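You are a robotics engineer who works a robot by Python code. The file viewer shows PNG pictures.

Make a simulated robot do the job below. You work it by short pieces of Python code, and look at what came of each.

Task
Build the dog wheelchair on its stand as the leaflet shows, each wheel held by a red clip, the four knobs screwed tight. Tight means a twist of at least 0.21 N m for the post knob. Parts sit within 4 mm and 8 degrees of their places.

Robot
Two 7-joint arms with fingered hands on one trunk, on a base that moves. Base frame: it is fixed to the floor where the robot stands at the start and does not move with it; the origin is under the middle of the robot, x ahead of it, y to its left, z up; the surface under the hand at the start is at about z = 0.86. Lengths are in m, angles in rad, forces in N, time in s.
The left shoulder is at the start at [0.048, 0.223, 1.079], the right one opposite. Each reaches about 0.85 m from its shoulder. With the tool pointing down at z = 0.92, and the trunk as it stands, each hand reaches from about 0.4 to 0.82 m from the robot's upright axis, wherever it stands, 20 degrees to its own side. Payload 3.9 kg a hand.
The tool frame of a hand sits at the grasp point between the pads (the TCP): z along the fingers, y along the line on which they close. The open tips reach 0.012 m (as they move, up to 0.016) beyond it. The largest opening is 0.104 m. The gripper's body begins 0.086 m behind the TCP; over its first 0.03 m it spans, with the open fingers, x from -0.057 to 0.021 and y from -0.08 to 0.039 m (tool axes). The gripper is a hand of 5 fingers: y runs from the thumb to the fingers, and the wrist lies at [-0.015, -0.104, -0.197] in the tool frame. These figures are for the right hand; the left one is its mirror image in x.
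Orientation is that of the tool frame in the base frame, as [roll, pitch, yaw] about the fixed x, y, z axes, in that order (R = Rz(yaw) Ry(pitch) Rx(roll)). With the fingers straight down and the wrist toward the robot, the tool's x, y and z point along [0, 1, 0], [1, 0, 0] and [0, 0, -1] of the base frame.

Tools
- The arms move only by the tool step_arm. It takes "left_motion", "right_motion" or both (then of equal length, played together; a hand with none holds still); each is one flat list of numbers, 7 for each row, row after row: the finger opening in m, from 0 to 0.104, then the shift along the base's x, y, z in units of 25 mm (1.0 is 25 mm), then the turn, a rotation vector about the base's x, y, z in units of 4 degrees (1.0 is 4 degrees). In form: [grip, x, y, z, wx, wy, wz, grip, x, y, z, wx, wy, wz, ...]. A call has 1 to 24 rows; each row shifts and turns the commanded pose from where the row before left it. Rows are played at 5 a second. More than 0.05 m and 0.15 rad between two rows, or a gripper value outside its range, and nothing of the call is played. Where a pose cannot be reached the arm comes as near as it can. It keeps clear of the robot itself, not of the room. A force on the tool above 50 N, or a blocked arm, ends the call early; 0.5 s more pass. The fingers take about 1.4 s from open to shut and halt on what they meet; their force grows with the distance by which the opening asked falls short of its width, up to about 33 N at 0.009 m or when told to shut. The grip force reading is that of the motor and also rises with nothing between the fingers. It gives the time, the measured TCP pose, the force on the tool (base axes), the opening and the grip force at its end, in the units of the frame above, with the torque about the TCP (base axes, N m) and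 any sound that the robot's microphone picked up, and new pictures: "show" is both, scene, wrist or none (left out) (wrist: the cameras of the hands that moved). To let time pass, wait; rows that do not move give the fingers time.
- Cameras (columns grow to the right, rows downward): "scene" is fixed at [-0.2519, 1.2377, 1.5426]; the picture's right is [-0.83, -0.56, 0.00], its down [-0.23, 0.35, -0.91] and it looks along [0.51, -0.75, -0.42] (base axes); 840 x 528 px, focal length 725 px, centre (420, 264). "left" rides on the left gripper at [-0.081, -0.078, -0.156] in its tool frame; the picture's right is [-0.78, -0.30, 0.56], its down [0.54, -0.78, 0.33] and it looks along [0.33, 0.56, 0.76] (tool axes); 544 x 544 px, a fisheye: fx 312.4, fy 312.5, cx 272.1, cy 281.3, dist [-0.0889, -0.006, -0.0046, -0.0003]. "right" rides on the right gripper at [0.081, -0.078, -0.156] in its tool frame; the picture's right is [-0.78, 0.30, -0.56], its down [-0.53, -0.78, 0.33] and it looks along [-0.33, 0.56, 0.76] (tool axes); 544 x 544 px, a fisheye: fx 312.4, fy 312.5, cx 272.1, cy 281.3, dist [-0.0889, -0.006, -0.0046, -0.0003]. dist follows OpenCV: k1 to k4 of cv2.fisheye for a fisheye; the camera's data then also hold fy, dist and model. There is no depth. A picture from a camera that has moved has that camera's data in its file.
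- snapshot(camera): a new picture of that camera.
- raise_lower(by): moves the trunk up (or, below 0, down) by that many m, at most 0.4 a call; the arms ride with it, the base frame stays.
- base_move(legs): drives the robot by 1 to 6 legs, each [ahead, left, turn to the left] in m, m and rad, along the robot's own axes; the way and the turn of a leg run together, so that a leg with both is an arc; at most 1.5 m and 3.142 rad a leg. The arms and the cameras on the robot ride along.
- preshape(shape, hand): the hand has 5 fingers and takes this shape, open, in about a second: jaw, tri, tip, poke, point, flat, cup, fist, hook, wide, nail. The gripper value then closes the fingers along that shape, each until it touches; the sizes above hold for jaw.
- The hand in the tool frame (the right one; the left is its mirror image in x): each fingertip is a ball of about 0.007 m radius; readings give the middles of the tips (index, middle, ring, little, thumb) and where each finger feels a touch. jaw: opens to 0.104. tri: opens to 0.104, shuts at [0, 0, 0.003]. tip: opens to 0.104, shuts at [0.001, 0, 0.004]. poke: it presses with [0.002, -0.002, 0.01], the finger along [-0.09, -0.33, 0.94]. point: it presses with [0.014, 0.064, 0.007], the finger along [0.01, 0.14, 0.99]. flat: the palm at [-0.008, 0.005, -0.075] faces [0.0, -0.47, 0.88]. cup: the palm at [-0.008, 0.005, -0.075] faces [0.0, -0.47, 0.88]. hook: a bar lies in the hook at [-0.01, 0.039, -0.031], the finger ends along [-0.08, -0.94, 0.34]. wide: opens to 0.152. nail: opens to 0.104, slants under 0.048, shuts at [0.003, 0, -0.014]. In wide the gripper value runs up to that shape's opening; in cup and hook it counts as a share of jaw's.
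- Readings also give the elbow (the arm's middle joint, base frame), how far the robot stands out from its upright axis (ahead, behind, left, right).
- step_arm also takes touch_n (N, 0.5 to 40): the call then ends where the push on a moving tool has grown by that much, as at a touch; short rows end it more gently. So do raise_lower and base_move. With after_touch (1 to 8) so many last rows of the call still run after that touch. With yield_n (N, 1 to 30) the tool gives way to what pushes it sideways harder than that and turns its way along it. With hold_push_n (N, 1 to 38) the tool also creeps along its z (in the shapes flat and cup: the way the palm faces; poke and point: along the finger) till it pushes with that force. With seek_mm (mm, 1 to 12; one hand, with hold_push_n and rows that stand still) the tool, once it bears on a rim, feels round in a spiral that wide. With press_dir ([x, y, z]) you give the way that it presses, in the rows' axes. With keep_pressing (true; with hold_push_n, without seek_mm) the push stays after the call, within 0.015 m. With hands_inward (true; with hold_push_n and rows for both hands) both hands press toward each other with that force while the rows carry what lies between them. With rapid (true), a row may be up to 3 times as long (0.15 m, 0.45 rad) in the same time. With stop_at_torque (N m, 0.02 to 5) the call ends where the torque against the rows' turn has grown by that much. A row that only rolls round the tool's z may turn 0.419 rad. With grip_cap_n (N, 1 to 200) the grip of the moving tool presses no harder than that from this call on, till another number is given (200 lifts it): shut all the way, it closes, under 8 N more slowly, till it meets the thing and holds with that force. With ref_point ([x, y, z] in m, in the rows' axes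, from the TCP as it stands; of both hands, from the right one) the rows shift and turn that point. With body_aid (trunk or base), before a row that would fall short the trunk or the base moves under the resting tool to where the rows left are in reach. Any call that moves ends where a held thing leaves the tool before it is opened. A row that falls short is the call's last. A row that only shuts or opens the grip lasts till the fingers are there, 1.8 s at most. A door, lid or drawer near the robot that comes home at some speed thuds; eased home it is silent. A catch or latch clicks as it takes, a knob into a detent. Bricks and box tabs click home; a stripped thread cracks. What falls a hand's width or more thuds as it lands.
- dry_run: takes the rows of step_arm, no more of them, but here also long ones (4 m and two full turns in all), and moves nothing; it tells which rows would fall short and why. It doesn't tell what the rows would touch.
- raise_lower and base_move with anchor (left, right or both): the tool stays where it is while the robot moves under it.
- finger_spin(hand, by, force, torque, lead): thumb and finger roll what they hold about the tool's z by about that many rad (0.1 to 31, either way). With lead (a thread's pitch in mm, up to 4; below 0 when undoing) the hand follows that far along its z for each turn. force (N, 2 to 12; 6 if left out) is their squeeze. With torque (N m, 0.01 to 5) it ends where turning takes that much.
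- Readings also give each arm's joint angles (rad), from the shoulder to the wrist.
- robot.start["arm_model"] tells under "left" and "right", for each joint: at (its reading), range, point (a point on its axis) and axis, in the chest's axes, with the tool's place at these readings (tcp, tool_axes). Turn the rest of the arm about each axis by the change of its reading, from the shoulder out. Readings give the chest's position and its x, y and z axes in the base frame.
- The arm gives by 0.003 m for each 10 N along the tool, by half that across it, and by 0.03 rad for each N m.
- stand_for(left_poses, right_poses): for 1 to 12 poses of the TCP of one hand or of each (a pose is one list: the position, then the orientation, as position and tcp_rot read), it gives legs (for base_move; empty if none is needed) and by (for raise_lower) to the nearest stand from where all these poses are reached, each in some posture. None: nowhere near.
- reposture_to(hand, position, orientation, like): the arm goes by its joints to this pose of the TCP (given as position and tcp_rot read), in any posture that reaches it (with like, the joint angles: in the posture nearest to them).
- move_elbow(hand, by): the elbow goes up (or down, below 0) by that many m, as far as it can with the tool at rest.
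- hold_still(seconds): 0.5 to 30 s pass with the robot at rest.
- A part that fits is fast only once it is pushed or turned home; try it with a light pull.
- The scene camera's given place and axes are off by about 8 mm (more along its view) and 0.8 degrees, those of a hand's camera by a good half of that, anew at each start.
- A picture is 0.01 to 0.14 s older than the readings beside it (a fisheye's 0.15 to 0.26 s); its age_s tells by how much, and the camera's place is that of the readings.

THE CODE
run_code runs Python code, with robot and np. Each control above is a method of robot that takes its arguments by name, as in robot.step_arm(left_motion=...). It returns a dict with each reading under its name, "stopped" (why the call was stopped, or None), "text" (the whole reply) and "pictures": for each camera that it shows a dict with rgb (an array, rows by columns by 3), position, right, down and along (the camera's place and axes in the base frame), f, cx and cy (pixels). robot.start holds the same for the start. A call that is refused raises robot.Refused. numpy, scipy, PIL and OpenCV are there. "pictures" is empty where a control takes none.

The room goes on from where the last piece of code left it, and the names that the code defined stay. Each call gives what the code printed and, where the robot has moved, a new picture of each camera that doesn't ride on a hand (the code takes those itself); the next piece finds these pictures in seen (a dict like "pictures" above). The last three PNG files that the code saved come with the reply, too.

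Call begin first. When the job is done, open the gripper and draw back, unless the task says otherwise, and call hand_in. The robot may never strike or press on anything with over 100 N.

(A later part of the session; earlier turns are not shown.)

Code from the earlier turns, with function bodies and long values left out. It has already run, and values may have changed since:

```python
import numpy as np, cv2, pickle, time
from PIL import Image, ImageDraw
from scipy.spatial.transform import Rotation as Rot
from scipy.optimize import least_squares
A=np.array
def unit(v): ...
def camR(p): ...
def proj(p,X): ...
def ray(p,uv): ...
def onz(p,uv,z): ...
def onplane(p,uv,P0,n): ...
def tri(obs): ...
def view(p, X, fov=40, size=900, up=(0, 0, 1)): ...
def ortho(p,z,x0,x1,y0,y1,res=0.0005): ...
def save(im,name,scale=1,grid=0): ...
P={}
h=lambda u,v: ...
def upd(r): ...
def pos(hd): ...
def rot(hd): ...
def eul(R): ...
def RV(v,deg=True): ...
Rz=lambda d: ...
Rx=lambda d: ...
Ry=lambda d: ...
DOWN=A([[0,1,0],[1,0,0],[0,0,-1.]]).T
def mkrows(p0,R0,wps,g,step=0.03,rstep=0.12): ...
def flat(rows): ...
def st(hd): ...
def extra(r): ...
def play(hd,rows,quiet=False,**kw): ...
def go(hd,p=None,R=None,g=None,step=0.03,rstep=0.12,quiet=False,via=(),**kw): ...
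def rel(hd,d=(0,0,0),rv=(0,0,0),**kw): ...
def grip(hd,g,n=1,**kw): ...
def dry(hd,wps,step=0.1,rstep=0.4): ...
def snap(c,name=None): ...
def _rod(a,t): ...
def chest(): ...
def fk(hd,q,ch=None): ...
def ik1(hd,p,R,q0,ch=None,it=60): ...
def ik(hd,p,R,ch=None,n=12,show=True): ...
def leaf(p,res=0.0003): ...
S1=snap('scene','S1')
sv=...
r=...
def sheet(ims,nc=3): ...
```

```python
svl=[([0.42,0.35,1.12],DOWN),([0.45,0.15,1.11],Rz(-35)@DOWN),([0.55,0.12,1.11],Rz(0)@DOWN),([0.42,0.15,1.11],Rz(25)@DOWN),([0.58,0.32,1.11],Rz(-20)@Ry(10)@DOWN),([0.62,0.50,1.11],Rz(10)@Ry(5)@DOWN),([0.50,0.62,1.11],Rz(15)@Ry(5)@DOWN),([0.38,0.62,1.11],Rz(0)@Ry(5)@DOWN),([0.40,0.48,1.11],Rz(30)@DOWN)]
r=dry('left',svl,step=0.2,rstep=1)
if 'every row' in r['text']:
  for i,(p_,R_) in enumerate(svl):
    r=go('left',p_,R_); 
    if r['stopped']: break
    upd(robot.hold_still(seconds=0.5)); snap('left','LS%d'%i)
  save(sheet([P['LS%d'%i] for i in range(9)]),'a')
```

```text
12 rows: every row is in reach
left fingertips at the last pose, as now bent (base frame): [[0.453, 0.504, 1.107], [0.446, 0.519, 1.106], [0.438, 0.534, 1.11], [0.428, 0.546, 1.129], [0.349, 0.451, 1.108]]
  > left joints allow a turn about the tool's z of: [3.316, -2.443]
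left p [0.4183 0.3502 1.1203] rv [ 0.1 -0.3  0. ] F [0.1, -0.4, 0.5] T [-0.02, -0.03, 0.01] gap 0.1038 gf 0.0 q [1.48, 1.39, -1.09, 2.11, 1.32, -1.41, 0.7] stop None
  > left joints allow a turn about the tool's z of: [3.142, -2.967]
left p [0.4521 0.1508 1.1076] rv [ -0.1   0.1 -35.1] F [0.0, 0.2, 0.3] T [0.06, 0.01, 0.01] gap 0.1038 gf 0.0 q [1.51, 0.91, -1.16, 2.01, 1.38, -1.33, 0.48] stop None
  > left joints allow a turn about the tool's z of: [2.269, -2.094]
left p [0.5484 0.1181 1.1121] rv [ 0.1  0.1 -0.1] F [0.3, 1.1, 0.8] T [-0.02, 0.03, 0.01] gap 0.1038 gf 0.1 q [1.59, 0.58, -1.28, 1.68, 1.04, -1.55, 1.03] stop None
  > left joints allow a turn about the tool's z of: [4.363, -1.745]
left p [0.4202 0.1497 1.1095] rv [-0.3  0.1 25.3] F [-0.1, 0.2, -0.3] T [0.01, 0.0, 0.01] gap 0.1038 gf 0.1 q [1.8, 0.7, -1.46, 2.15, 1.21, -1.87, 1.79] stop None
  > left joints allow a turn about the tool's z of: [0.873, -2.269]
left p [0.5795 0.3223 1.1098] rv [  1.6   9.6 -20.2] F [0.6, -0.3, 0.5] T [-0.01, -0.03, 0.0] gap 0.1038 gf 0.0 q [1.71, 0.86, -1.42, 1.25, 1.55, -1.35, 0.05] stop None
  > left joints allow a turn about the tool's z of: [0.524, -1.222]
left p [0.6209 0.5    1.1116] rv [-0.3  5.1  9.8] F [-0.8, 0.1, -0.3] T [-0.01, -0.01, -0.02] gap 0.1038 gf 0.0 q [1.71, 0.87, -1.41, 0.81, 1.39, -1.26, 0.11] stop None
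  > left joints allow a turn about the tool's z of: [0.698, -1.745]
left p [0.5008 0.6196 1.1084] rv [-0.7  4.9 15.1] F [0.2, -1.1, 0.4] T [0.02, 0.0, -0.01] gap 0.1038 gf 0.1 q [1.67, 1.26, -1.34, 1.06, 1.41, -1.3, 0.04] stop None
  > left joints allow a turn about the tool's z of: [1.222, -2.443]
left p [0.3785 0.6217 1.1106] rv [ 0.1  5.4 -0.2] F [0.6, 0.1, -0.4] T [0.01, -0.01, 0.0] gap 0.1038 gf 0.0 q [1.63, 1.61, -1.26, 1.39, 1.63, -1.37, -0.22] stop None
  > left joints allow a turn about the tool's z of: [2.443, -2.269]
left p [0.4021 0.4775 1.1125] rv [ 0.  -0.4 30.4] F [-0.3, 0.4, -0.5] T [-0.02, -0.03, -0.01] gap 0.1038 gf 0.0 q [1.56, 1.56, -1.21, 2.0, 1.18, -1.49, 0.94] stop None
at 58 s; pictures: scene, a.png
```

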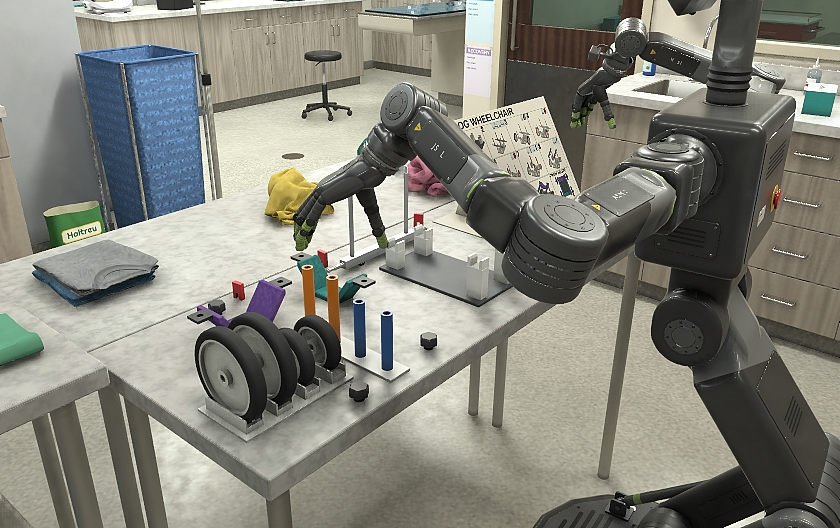

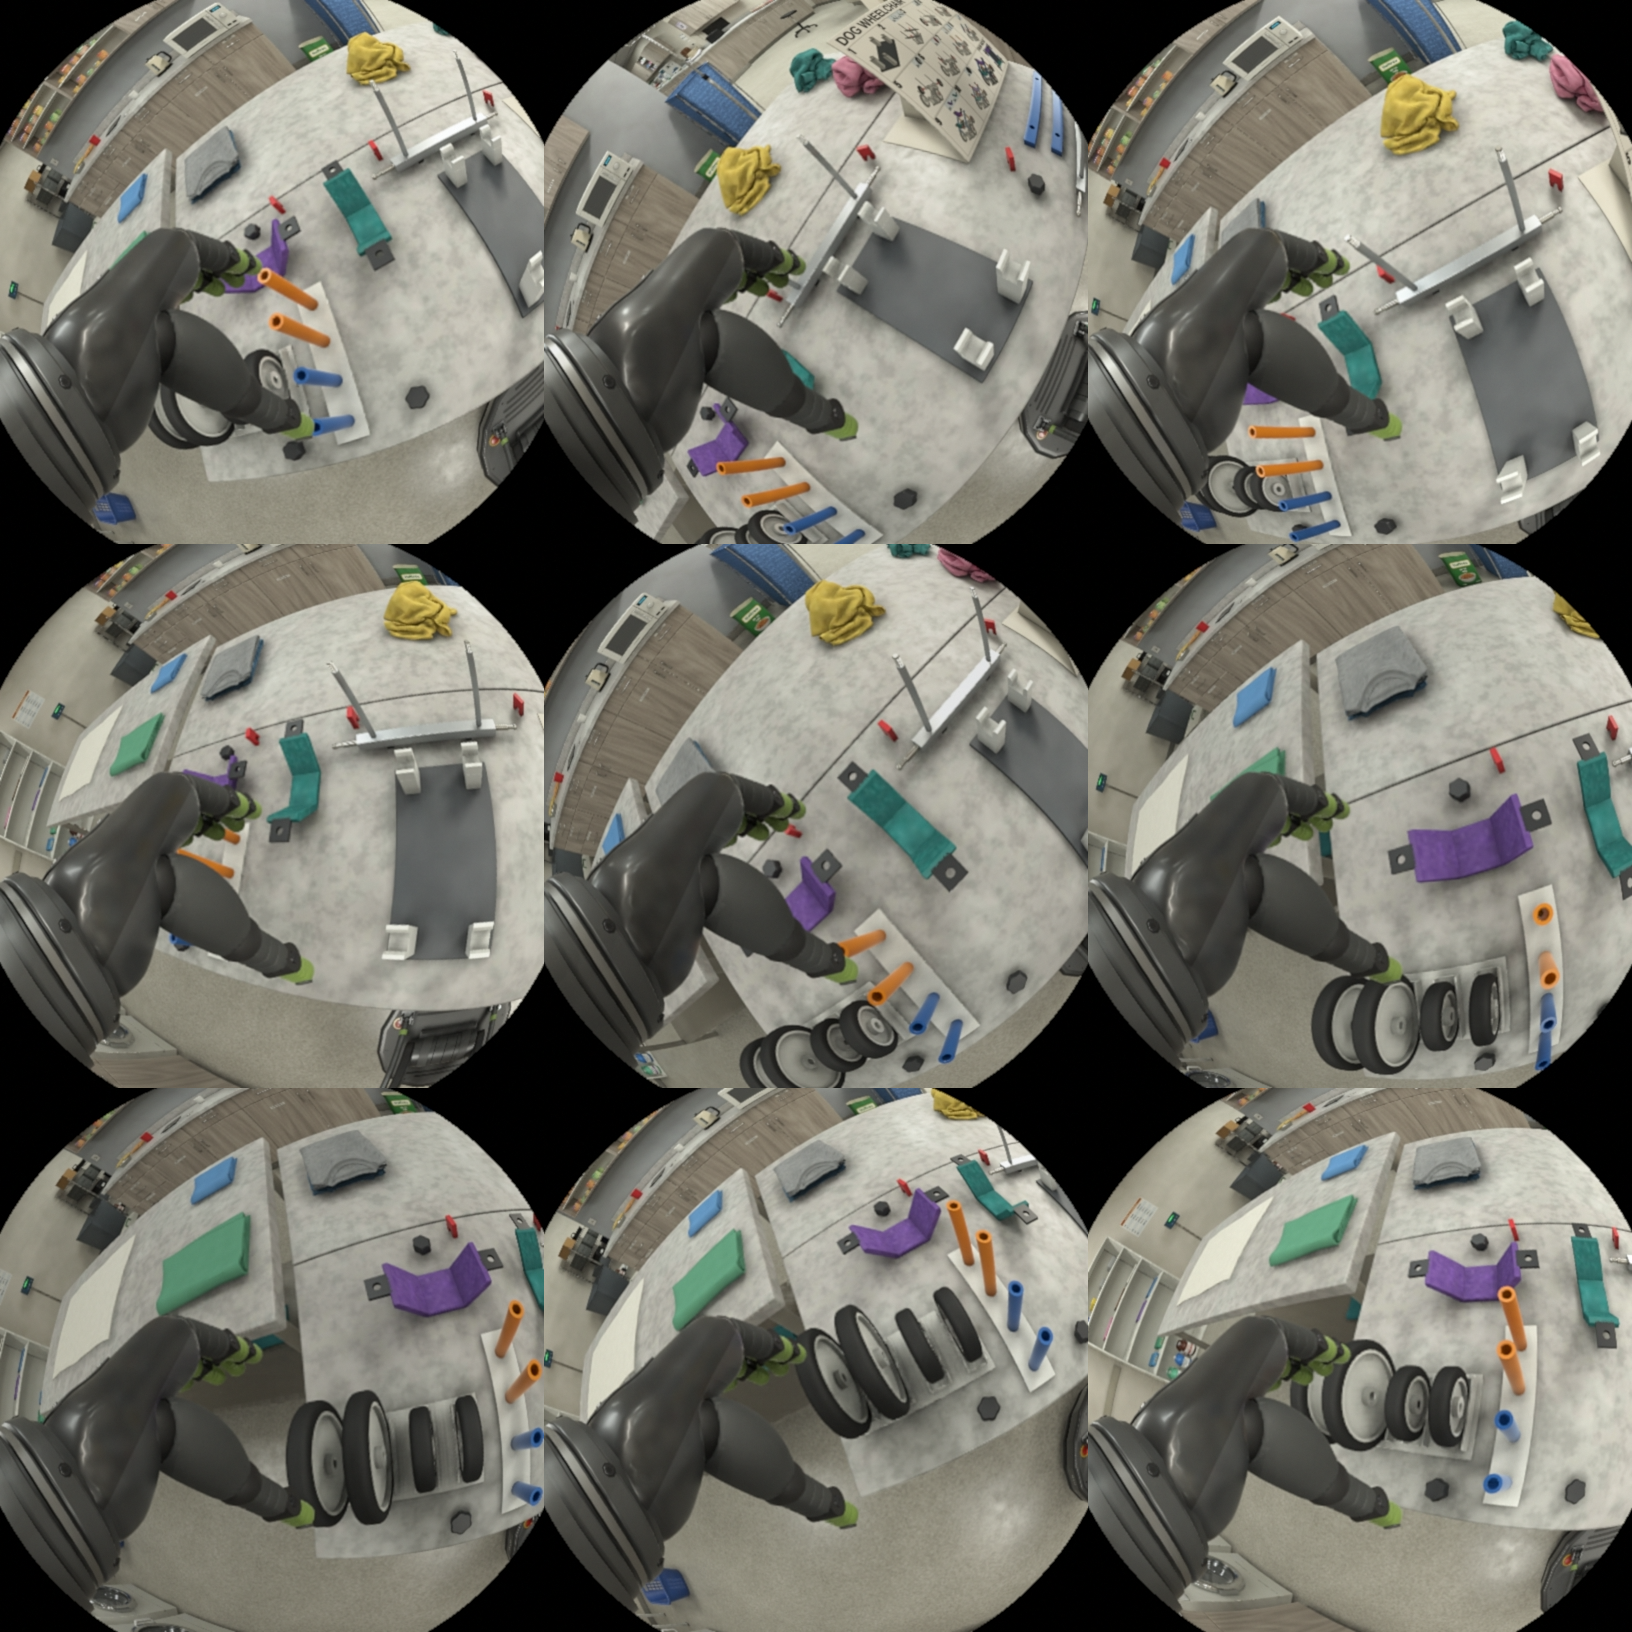

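```python
import itertools
t0=time.time()
def handmask(c):
    m=np.zeros((544,544),np.uint8)
    poly=A([(270,262),(280,238),(345,215),(385,214),(450,270),(512,325),(544,320),(544,544),(440,544),(420,465),(378,420),(378,395),(270,443),(218,450),(216,420),(280,372),(295,330),(320,305),(290,292)],np.int32)
    if c=='left': poly[:,0]=544-poly[:,0]
    cv2.fillPoly(m,[poly],1); m=cv2.dilate(m,np.ones((17,17),np.uint8))
    u,v=np.meshgrid(np.arange(544),np.arange(544)); m[np.hypot(u-272,v-281)>285]=1
    m[:3]=1;m[-3:]=1;m[:,:3]=1;m[:,-3:]=1
    return m==0
HM={c:handmask(c) for c in('left','right')}
names=['RS%d'%i for i in range(9)]+['LS%d'%i for i in range(9)]+['R2','R3']
CAL={'left':np.zeros(6),'right':np.zeros(6),'scene':np.zeros(6)}
def cal(p,x=None,y=None):
    x=CAL[p['cam']] if x is None else x
    q=dict(p); R=camR(p); q['position']=p['position']+R@x[:3]; R=R@RV(x[3:],False)
    if y is not None: q['position']=q['position']+y[:3]; R=RV(y[3:],False)@R
    q['right'],q['down'],q['along']=R.T; return q
X0,X1,Y0,Y1,RES=0.27,0.95,-0.6,0.72,0.001
def prep(p,z):
    q=cal(p); g=cv2.cvtColor(p['rgb'],cv2.COLOR_RGB2GRAY).astype(np.float32)
    hsv=cv2.cvtColor(p['rgb'],cv2.COLOR_RGB2HSV)
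    gb=cv2.GaussianBlur(g,(0,0),1); gr=np.hypot(cv2.Sobel(gb,-1,1,0),cv2.Sobel(gb,-1,0,1))/8
    ok=(HM[p['cam']]&(hsv[...,1]<45)&(g>110)&(gr<7)).astype(np.float32)
    q['rgb']=g; o=ortho(q,z,X0,X1,Y0,Y1,RES); q['rgb']=ok; m=ortho(q,z,X0,X1,Y0,Y1,RES)>0.9
    xs=np.arange(X1,X0,-RES); ys=np.arange(Y1,Y0,-RES); Y,X=np.meshgrid(ys,xs)
    m&=np.hypot(X-q['position'][0],Y-q['position'][1])<0.42
    o=cv2.GaussianBlur(o,(0,0),1.3)-cv2.GaussianBlur(o,(0,0),7)
    return o,m
def match(names,z,W=22,SR=9):
    O={n:prep(P[n],z) for n in names}; tracks=[]
    H,Wd=O[names[0]][0].shape
    for i in range(W+SR,H-W-SR,25):
      for j in range(W+SR,Wd-W-SR,25):
        vis=[n for n in names if O[n][1][i-W-4:i+W+5,j-W-4:j+W+5].all()]
        if len(vis)<2: continue
        Xw=A([X1-i*RES,Y1-j*RES,z]); vis.sort(key=lambda n:np.linalg.norm(P[n]['position']-Xw))
        T=O[vis[0]][0][i-W:i+W+1,j-W:j+W+1]; tr=[(vis[0],proj(cal(P[vis[0]]),Xw))]
        for n in vis[1:]:
            c=cv2.matchTemplate(O[n][0][i-W-SR:i+W+SR+1,j-W-SR:j+W+SR+1],T,cv2.TM_CCOEFF_NORMED)
            a,b=np.unravel_index(c.argmax(),c.shape)
            if c.max()<0.75 or min(a,b)==0 or max(a,b)==2*SR: continue
            da=0.5*(c[a-1,b]-c[a+1,b])/(c[a-1,b]-2*c[a,b]+c[a+1,b]); db=0.5*(c[a,b-1]-c[a,b+1])/(c[a,b-1]-2*c[a,b]+c[a,b+1])
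            tr.append((n,proj(cal(P[n]),Xw-RES*A([a+da-SR,b+db-SR,0]))))
        if len(tr)>1: tracks.append(tr)
    return tracks
def solve(tracks,names,z0,per=False):
    ti=np.concatenate([[k]*len(t) for k,t in enumerate(tracks)]); nn=A([n for t in tracks for n,_ in t]); uv=A([u for t in tracks for _,u in t]); cnt=np.bincount(ti)
    idx={n:np.where(nn==n)[0] for n in names}
    dc={n:ray(P[n],uv[idx[n]])@camR(P[n]) for n in names}
    def f(x):
        X=np.zeros((len(ti),2))
        for k,n in enumerate(names):
            q=cal(P[n],x[:6] if P[n]['cam']=='left' else x[6:12],x[13+6*k:19+6*k] if per else None)
            d=dc[n]@camR(q).T; X[idx[n]]=(q['position']+d*((x[12]-q['position'][2])/d[:,2])[:,None])[:,:2]
        M=np.stack([np.bincount(ti,X[:,0]),np.bincount(ti,X[:,1])],1)/cnt[:,None]
        r=[((X-M[ti])/0.0004).ravel(),x[:12]/np.tile([.004]*3+[.008]*3,2)]
        if per: r.append(x[13:]/np.tile([.0003]*3+[.001]*3,len(names)))
        return np.concatenate(r)
    x=np.r_[CAL['left'],CAL['right'],z0,np.zeros(6*len(names)*per)]
    s=least_squares(f,x,loss='soft_l1',x_scale=1e-3,max_nfev=30)
    print('rms mm',np.sqrt(np.mean(s.fun[:2*len(ti)]**2))*0.4,'med',np.median(np.abs(s.fun[:2*len(ti)]))*0.4,len(ti))
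    print('sd',np.sqrt(np.diag(np.linalg.inv(s.jac.T@s.jac)))[:13])
    return s.x
ZT=0.865
for it in range(2):
    tr=match(names,ZT); x=solve(tr,names,ZT); CAL['left'],CAL['right'],ZT=x[:6],x[6:12],x[12]; print(CAL,ZT,time.time()-t0)
x=solve(tr,names,ZT,True); print(x[:13]); print((x[13:].reshape(-1,6)*1000).round(1))
```

```text
rms mm 0.6077161761177566 med 0.4065003632925807 870
sd [0.0003 0.0003 0.0002 0.0005 0.0006 0.0004 0.0003 0.0003 0.0002 0.0005 0.0006 0.0004 0.0002]
{'left': array([ 0.0036,  0.0031, -0.0035,  0.0096,  0.0059,  0.0001]), 'right': array([ 0.0003,  0.0021,  0.003 ,  0.0008, -0.0034, -0.0022]), 'scene': array([0., 0., 0., 0., 0., 0.])} 0.8601969232670225 9.891390323638916
rms mm 0.6029089271021733 med 0.40518378517506726 899
sd [0.0003 0.0003 0.0002 0.0005 0.0006 0.0003 0.0003 0.0003 0.0002 0.0005 0.0006 0.0004 0.0002]
{'left': array([ 0.0033,  0.0031, -0.0038,  0.0097,  0.0063, -0.    ]), 'right': array([ 0.0007,  0.0018,  0.003 ,  0.0004, -0.0039, -0.0027]), 'scene': array([0., 0., 0., 0., 0., 0.])} 0.8604662625636365 18.542367935180664
rms mm 0.12489492260118758 med 0.06652641234738965 899
sd [0.0007 0.0006 0.001  0.0008 0.0009 0.0009 0.0007 0.0005 0.001  0.0008 0.0008 0.0008 0.0012]
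[ 0.0029  0.0009 -0.0021  0.0048  0.0086  0.0031  0.0001  0.0018  0.0047 -0.0009 -0.0052 -0.0021  0.8593]
[[ 0.8  0.  -0.6  0.2 -0.5  0.1]
 [-0.1  0.1 -0.9  2.1  0.1 -0.2]
 [-0.1 -0.1  0.4 -0.9  0.9 -0.7]
 [-0.2  0.7 -0.2  0.3 -0.5  0.7]
 [ 0.3 -0.5  0.4 -0.9 -0.7 -0.5]
 [ 0.2  0.2 -0.1  1.5 -0.   0.3]
 [ 0.  -0.4  0.9 -0.3 -1.2  0.1]
 [ 0.   0.2  0.1  1.8 -0.3 -0.1]
 [-0.4 -0.3  0.  -0.8  2.2 -0.2]
 [ 0.2 -0.   0.1  0.1 -0.8 -0.2]
 [-0.1  0.  -0.1  0.7  1.1 -0.1]
 [ 0.3 -0.1 -0.9 -1.4 -0.3  1.2]
 [-0.3  0.2  0.6  0.9  0.4  0.5]
 [-0.1 -0.   0.  -0.  -0.1 -0.9]
 [-0.1  0.3  0.   2.2  0.1 -0. ]
 [-0.1 -0.1 -0.2 -1.1  4.3  0.2]
 [-0.  -0.1  0.4 -0.6 -1.2 -0.2]
 [ 0.2 -0.  -0.1  0.  -0.5 -0.3]
 [ 0.  -0.1 -0.  -0.4 -0.2 -0.1]
 [-0.1  0.1 -0.1  0.3  1.7  1. ]]
at 58 s; pictures: none, as the robot has not moved
```

```python
t0=time.time()
for n in names[:4]+names[9:12]:
    p=P[n]; print(n,(p['position']-p['tp'])@p['tR'],(camR(p).T@p['tR'])[2])
sift=cv2.SIFT_create(nfeatures=2500,contrastThreshold=0.02)
def feats(p):
    g=cv2.resize(cv2.cvtColor(p['rgb'],cv2.COLOR_RGB2GRAY),None,fx=2,fy=2,interpolation=cv2.INTER_CUBIC)
    k,d=sift.detectAndCompute(g,cv2.resize(HM[p['cam']].astype(np.uint8),None,fx=2,fy=2,interpolation=cv2.INTER_NEAREST))
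    uv=(A([a.pt for a in k])-0.25)/2-0.25; sz=A([a.size for a in k]); ok=sz<14
    return uv[ok],d[ok]
FT={n:feats(P[n]) for n in names}
bf=cv2.BFMatcher(); PM=[]
for a,b in itertools.combinations(names,2):
    m=[x[0] for x in bf.knnMatch(FT[a][1],FT[b][1],k=2) if x[0].distance<0.7*x[1].distance]
    if len(m)<8: continue
    ua=FT[a][0][[x.queryIdx for x in m]]; ub=FT[b][0][[x.trainIdx for x in m]]
    qa,qb=cal(P[a]),cal(P[b]); da,db=ray(qa,ua),ray(qb,ub); t=unit(qb['position']-qa['position'])
    na=np.cross(t,da); nb=np.cross(t,db); e=np.sum(na*db,1)/np.sqrt((na**2).sum(1)+(nb**2).sum(1))
    ok=(np.abs(e)<0.008)&(np.sum(na*nb,1)>0)
    if ok.sum()>=8:
        s=np.where(ok)[0]; s=s[np.random.RandomState(0).permutation(len(s))[:60]]
        PM.append((a,b,ray(P[a],ua[s])@camR(P[a]),ray(P[b],ub[s])@camR(P[b])))
print(len(PM),sum(len(m[2]) for m in PM),time.time()-t0)
def solve2(tracks,PM,names,z0,sp=0.0005,sr=0.002):
    ti=np.concatenate([[k]*len(t) for k,t in enumerate(tracks)]); nn=A([n for t in tracks for n,_ in t]); uv=A([u for t in tracks for _,u in t]); cnt=np.bincount(ti)
    idx={n:np.where(nn==n)[0] for n in names}
    dc={n:(ray(P[n],uv[idx[n]])@camR(P[n])) for n in names}
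    R0={n:camR(P[n]) for n in names}
    ia=np.concatenate([[names.index(m[0])]*len(m[2]) for m in PM]); ib=np.concatenate([[names.index(m[1])]*len(m[2]) for m in PM]); DA=np.vstack([m[2] for m in PM]); DB=np.vstack([m[3] for m in PM])
    def f(x):
        X=np.zeros((len(ti),2)); Cs=[];Rs=[]
        Rm={'left':RV(x[3:6],False),'right':RV(x[9:12],False)}; tm={'left':x[:3],'right':x[6:9]}
        Y=x[13:].reshape(-1,6); RY=Rot.from_rotvec(Y[:,3:]).as_matrix()
        for k,n in enumerate(names):
            c=P[n]['cam']; C=P[n]['position']+R0[n]@tm[c]; C=P[n]['tp']+RY[k]@(C-P[n]['tp'])+Y[k,:3]; R=RY[k]@R0[n]@Rm[c]; Cs.append(C);Rs.append(R)
            d=dc[n]@R.T; X[idx[n]]=(C+d*((x[12]-C[2])/d[:,2])[:,None])[:,:2]
        Cs=A(Cs);Rs=A(Rs)
        M=np.stack([np.bincount(ti,X[:,0]),np.bincount(ti,X[:,1])],1)/cnt[:,None]
        da=np.einsum('nij,nj->ni',Rs[ia],DA); db=np.einsum('nij,nj->ni',Rs[ib],DB); t=Cs[ib]-Cs[ia]; t/=np.linalg.norm(t,axis=1)[:,None]
        na=np.cross(t,da); nb=np.cross(t,db); e=np.sum(na*db,1)/np.sqrt((na**2).sum(1)+(nb**2).sum(1))
        rob=lambda r:np.sign(r)*np.sqrt(4*np.log1p(r*r/4))
        return np.concatenate([rob(((X-M[ti])/0.00015).ravel()),rob(e/0.001),x[:12]/np.tile([.004]*3+[.008]*3,2),x[13:]/np.tile([sp]*3+[sr]*3,len(names))])
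    x=np.r_[CAL['left'],CAL['right'],z0,np.zeros(6*len(names))]
    s=least_squares(f,x,x_scale=1e-3,max_nfev=25)
    print('med',np.median(np.abs(s.fun[:2*len(ti)])),np.median(np.abs(s.fun[2*len(ti):2*len(ti)+len(ia)])))
    print('sd',np.sqrt(np.diag(np.linalg.inv(s.jac.T@s.jac)))[:13])
    return s.x
x=solve2(tr,PM,names,ZT); print(x[:13]); Y=x[13:].reshape(-1,6); print((Y*1000).round(1),Y.std(0),time.time()-t0)
```

```text
RS0 [ 0.0798 -0.0769 -0.1572] [-0.3345  0.5538  0.7625]
RS1 [ 0.0808 -0.0782 -0.1573] [-0.3345  0.5551  0.7615]
RS2 [ 0.0806 -0.0772 -0.157 ] [-0.3312  0.5562  0.7622]
RS3 [ 0.0808 -0.0764 -0.1567] [-0.3355  0.556   0.7605]
LS0 [-0.0818 -0.0776 -0.1551] [0.3362 0.5552 0.7607]
LS1 [-0.0817 -0.0786 -0.1564] [0.3339 0.556  0.7612]
LS2 [-0.0802 -0.0768 -0.1582] [0.3334 0.5545 0.7625]
139 6316 33.10169768333435
med 0.4258469794049633 0.47006868734672524
sd [0.0006 0.0005 0.0008 0.0008 0.0007 0.0008 0.0006 0.0004 0.0007 0.0007 0.0007 0.0008 0.001 ]
[ 0.0035  0.0008 -0.0021  0.005   0.0076  0.0027  0.0007  0.0019  0.0049 -0.0007 -0.0056 -0.0015  0.8593]
[[ 0.8 -0.1 -1.   0.5 -1.4  0.3]
 [-0.1  0.3 -1.1  1.6  0.1 -0.2]
 [-0.2 -0.1  0.4 -1.3  0.8 -0.7]
 [-0.2  0.8 -0.2 -0.4 -0.9  0.7]
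 [ 0.7 -0.7  0.6 -2.   0.9 -0.6]
 [ 0.5  1.  -0.4  0.2 -0.2  0. ]
 [ 0.4 -0.4  1.  -0.5 -1.   0.4]
 [ 0.2  0.4 -0.2  2.1  0.1  0.1]
 [-1.4 -0.6  0.1  0.   0.4 -0.7]
 [ 0.8  0.1  0.4 -0.5  0.1 -0.8]
 [-0.1 -0.1  0.2  1.7  0.5 -0.4]
 [ 0.5 -0.8 -0.7  0.1 -0.2  0.6]
 [-0.4  0.4  0.9 -0.1  0.2 -0.5]
 [ 0.2 -0.1  0.2  0.1 -0.6 -1.3]
 [-0.4  1.2  0.   0.  -1.2 -0.1]
 [-1.6 -0.8 -1.3 -0.5  1.2  2.3]
 [ 0.3 -0.2  0.7 -0.9 -0.9 -0.2]
 [ 0.5 -0.3 -0.2  0.1 -0.  -0.1]
 [-0.3 -0.4  1.3 -0.6 -0.6 -0.1]
 [-0.2  0.3 -0.6 -0.1  1.5  0.7]] [0.0006 0.0006 0.0007 0.0009 0.0008 0.0008] 40.94026517868042
at 58 s; pictures: none, as the robot has not moved
```

```python
CAL['left'],CAL['right'],ZT=x[:6],x[6:12],x[12]
Q={}
for k,n in enumerate(names):
    p=P[n]; q=cal(p); Ry_=RV(Y[k,3:],False); q['position']=p['tp']+Ry_@(q['position']-p['tp'])+Y[k,:3]; q['right'],q['down'],q['along']=(Ry_@camR(q)).T; Q[n]=q
MNT={}
for c in('left','right'):
    ns=[n for n in names if P[n]['cam']==c]
    for lab,D in(('rep',P),('fit',Q)):
        T=A([(D[n]['position']-P[n]['tp'])@P[n]['tR'] for n in ns]); Rs=Rot.from_matrix([P[n]['tR'].T@camR(D[n]) for n in ns]); Rm=Rs.mean()
        print(c,lab,T.mean(0),T.std(0),(Rm.inv()*Rs).as_rotvec().std(0))
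    MNT[c]=(T.mean(0),Rm.as_matrix())
    print('rep-fit',A([cal(P[n])['position']-Q[n]['position'] for n in ns]).std(0))
for i in range(3):
    r=upd(robot.hold_still(seconds=0.5)); p=snap('left'); print(r['left_position'],r['left_tcp_rot'],p['position'],p['along'],r['left_joint angles'],r['chest position'])
```

```text
left rep [-0.0813 -0.0778 -0.1562] [0.0009 0.0006 0.001 ] [0.0011 0.001  0.0011]
left fit [-0.0842 -0.0806 -0.1557] [0.0005 0.0009 0.0006] [0.0013 0.0008 0.0007]
rep-fit [0.0006 0.0006 0.0006]
right rep [ 0.0809 -0.0772 -0.1563] [0.0009 0.0009 0.0006] [0.0015 0.0018 0.0014]
right fit [ 0.0777 -0.0758 -0.1524] [0.0007 0.0009 0.0005] [0.0013 0.0016 0.0012]
rep-fit [0.0005 0.0005 0.0007]
[0.4022, 0.4776, 1.1127] [3.135, 0.001, 2.101] [0.3746 0.3688 1.2685] [ 0.3169  0.5702 -0.7579] [1.564, 1.559, -1.213, 2.005, 1.18, -1.491, 0.935] [-0.0261, 0.0001, 1.2102]
[0.4021, 0.4776, 1.1127] [3.135, 0.001, 2.101] [0.3746 0.3688 1.2685] [ 0.3169  0.5702 -0.7579] [1.564, 1.559, -1.213, 2.005, 1.18, -1.491, 0.935] [-0.0261, 0.0001, 1.2102]
[0.4021, 0.4776, 1.1126] [3.135, 0.001, 2.101] [0.3746 0.3688 1.2685] [ 0.3169  0.5702 -0.7579] [1.564, 1.559, -1.213, 2.005, 1.18, -1.491, 0.935] [-0.0261, 0.0001, 1.2102]
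at 59 s; pictures: scene
```

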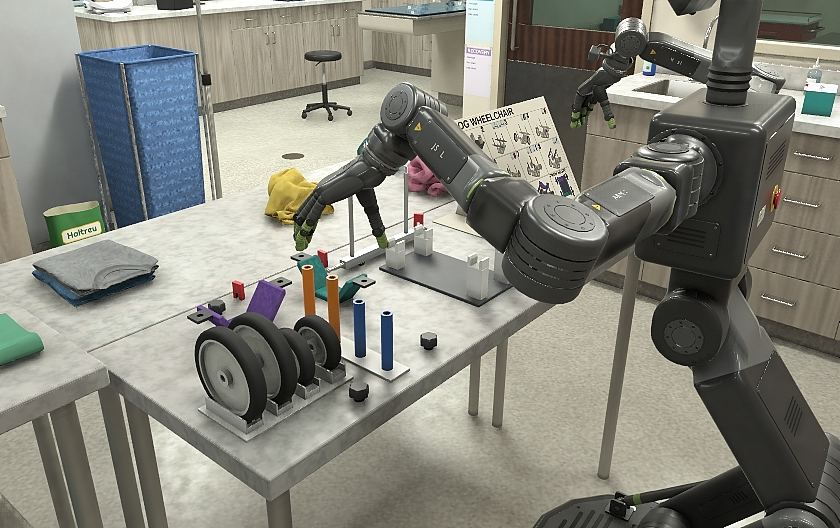

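```python
NOM={}
for c in('left','right'):
    ns=[n for n in P if P[n]['cam']==c]
    NOM[c]=(A([(P[n]['position']-P[n]['tp'])@P[n]['tR'] for n in ns]).mean(0),Rot.from_matrix([P[n]['tR'].T@camR(P[n]) for n in ns]).mean().as_matrix())
def avg(p):
    if p['cam']=='scene' or p.get('avg'): return p
    t,R=NOM[p['cam']]; p['position']=(p['position']+p['tp']+p['tR']@t)/2
    p['right'],p['down'],p['along']=Rot.from_matrix([camR(p),p['tR']@R]).mean(weights=[0.6,0.4]).as_matrix().T; p['avg']=True; return p
for n in P: avg(P[n])
x=solve2(tr,PM,names,ZT,0.00045,0.0008); print(x[:13]); Y=x[13:].reshape(-1,6); print(Y.std(0))
CAL['left'],CAL['right'],ZT=x[:6],x[6:12],x[12]
for k,n in enumerate(names):
    p=P[n]; q=cal(p); Ry_=RV(Y[k,3:],False); q['position']=p['tp']+Ry_@(q['position']-p['tp'])+Y[k,:3]; q['right'],q['down'],q['along']=(Ry_@camR(q)).T; Q[n]=q
for c in NOM:
    t,R=NOM[c]; MNT[c]=(t+R@CAL[c][:3],R@RV(CAL[c][3:],False)); print(MNT[c])
def prepq(q):
    g=cv2.cvtColor(q['rgb'],cv2.COLOR_RGB2GRAY).astype(np.float32); hsv=cv2.cvtColor(q['rgb'],cv2.COLOR_RGB2HSV)
    gb=cv2.GaussianBlur(g,(0,0),1); gr=np.hypot(cv2.Sobel(gb,-1,1,0),cv2.Sobel(gb,-1,0,1))/8
    ok=(HM[q['cam']]&(hsv[...,1]<45)&(g>90)&(gr<6)).astype(np.float32)
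    q=dict(q); q['rgb']=np.log(g+5)*170; o=ortho(q,ZT,X0,X1,Y0,Y1,RES); q['rgb']=ok; m=ortho(q,ZT,X0,X1,Y0,Y1,RES)>0.9
    Y_,X_=np.meshgrid(np.arange(Y1,Y0,-RES),np.arange(X1,X0,-RES)); d=np.hypot(X_-q['position'][0],Y_-q['position'][1])
    m&=d<1.2*(q['position'][2]-ZT)
    m=cv2.erode(m.astype(np.uint8),np.ones((5,5),np.uint8)).astype(np.float32)
    o=cv2.GaussianBlur(o,(0,0),1.3); o=(o-cv2.GaussianBlur(o*m,(0,0),5)/(cv2.GaussianBlur(m,(0,0),5)+1e-6))*m
    return o,m
st_=[prepq(Q[n]) for n in names[:18]]
stack=np.stack([np.where(m>0,o,np.nan) for o,m in st_])
import warnings
with warnings.catch_warnings():
    warnings.simplefilter('ignore'); MAP=np.nanmedian(stack,0)
MAPM=~np.isnan(MAP); MAP=np.nan_to_num(MAP).astype(np.float32)
save(np.clip(128+MAP*15,0,255).astype(np.uint8),'a')
def reg(q,W=16,SR=5,verbose=True):
    o,m=prepq(q); Xs=[];uvs=[]
    ii=cv2.erode((m*MAPM).astype(np.uint8),np.ones((2*W+1,2*W+1),np.uint8))
    for i in range(W+SR,o.shape[0]-W-SR,14):
      for j in range(W+SR,o.shape[1]-W-SR,14):
        if not ii[i,j]: continue
        c=cv2.matchTemplate(MAP[i-W-SR:i+W+SR+1,j-W-SR:j+W+SR+1],o[i-W:i+W+1,j-W:j+W+1],cv2.TM_CCOEFF_NORMED)
        a,b=np.unravel_index(c.argmax(),c.shape)
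        if c.max()<0.72 or min(a,b)==0 or max(a,b)==2*SR: continue
        da=0.5*(c[a-1,b]-c[a+1,b])/(c[a-1,b]-2*c[a,b]+c[a+1,b]); db=0.5*(c[a,b-1]-c[a,b+1])/(c[a,b-1]-2*c[a,b]+c[a,b+1])
        Xw=A([X1-i*RES,Y1-j*RES,ZT]); uvs.append(Xw); Xs.append(Xw-RES*A([a+da-SR,b+db-SR,0]))
    q=dict(q)
    if len(Xs)>=8:
        Xs=A(Xs); D=A(uvs)-q['position']; C=q['position']; tp=q['tp']
        def f(y):
            R=RV(y[3:],False); c=tp+R@(C-tp)+y[:3]; d=D@R.T; X=c+d*((ZT-c[2])/d[:,2])[:,None]
            r=((X-Xs)[:,:2]/0.0003).ravel(); return np.r_[np.sign(r)*np.sqrt(np.log1p(r*r)),y/A([.0005]*3+[.001]*3)]
        s=least_squares(f,np.r_[np.median(Xs-A(uvs),0),0,0,0],x_scale=1e-3); y=s.x; R=RV(y[3:],False)
        q['position']=tp+R@(C-tp)+y[:3]; q['right'],q['down'],q['along']=(R@camR(q)).T
        if verbose: print('  reg',len(Xs),(y*1000).round(1),'res %.2f'%(np.median(np.abs(s.fun))*0.3))
    elif verbose: print('  reg: too few',len(Xs))
    t,R=MNT[q['cam']]; q['TR']=camR(q)@R.T; q['TP']=q['position']-q['TR']@t
    return q
def look(c,name=None,wait=0.5,doreg=True):
    if wait: upd(robot.hold_still(seconds=wait))
    q=cal(avg(snap(c)))
    if c!='scene':
        if doreg: q=reg(q)
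        else: t,R=MNT[c]; q['TR']=camR(q)@R.T; q['TP']=q['position']-q['TR']@t
    if name: Q[name]=q
    return q
q=look('left',wait=0); print(q['position'],Q['LS8']['position'],q['TP'])
```

```text
Traceback (most recent call last):
  File "code15", line 4, in <module>
    ns=[n for n in P if P[n]['cam']==c]
                        ~~~~^^^^^^^
KeyError: 'cam'
at 59 s; pictures: none, as the robot has not moved
```

```python
def oview(q,z,cx,cy,w,hh=None,res=0.00025,tick=0.01,label=''):
    hh=hh or w
    im=Image.fromarray(ortho(q,z,cx-hh/2,cx+hh/2,cy-w/2,cy+w/2,res)); d=ImageDraw.Draw(im)
    for X in np.arange(np.ceil((cx-hh/2)/tick),np.floor((cx+hh/2)/tick)+1)*tick:
        v=(cx+hh/2-X)/res; d.line([(0,v),(10,v)],fill=(255,255,0)); d.text((12,v-5),'%d'%round(X*1000),fill=(255,0,0))
    for Y_ in np.arange(np.ceil((cy-w/2)/tick),np.floor((cy+w/2)/tick)+1)*tick:
        u=(cy+w/2-Y_)/res; d.line([(u,0),(u,10)],fill=(255,255,0)); d.text((u-8,12),'%d'%round(Y_*1000),fill=(255,0,0))
    d.text((50,30),label,fill=(0,0,255))
    return A(im)
def multi(ns,X,w=0.1,size=500,nc=3,name='a',up=(0,0,1),marks=None):
    global V
    V=[]
    for n in ns:
        q=Q[n] if isinstance(n,str) else n
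        fov=2*np.degrees(np.arctan(w/2/np.linalg.norm(A(X)-q['position'])))
        v=view(q,X,fov,size,up); im=Image.fromarray(v['rgb']); d=ImageDraw.Draw(im); d.text((5,5),n if isinstance(n,str) else q['cam'],fill=(255,0,0))
        if marks is not None:
            for M in marks:
                M=np.atleast_2d(M); uv=proj(v,M)
                if len(M)==1: u_,v_=uv[0]; d.ellipse([u_-1.5,v_-1.5,u_+1.5,v_+1.5],fill=(255,0,255))
                else: d.line([tuple(a) for a in uv],fill=(255,0,255))
        v['rgb']=A(im); V.append(v)
    global VS; VS=(size,nc)
    save(sheet(V,nc),name)
def pk(*uvs):
    size,nc=VS; obs=[]
    for u,v in uvs:
        k=int(v//size)*nc+int(u//size); obs.append((V[k],(u%size,v%size)))
    X,e=tri(obs); print(X,e); return X
multi(['RS0','RS2','RS4','RS5','LS1','LS3'],[0.38,0.055,0.92],w=0.2,size=560,up=(1,0,0))
V1=V
multi(['RS0','RS2','RS3','RS5','LS2','LS3'],[0.61,0.04,0.90],w=0.2,size=560,up=(1,0,0),name='b')
```

```text
at 59 s; pictures: a.png, b.png
```

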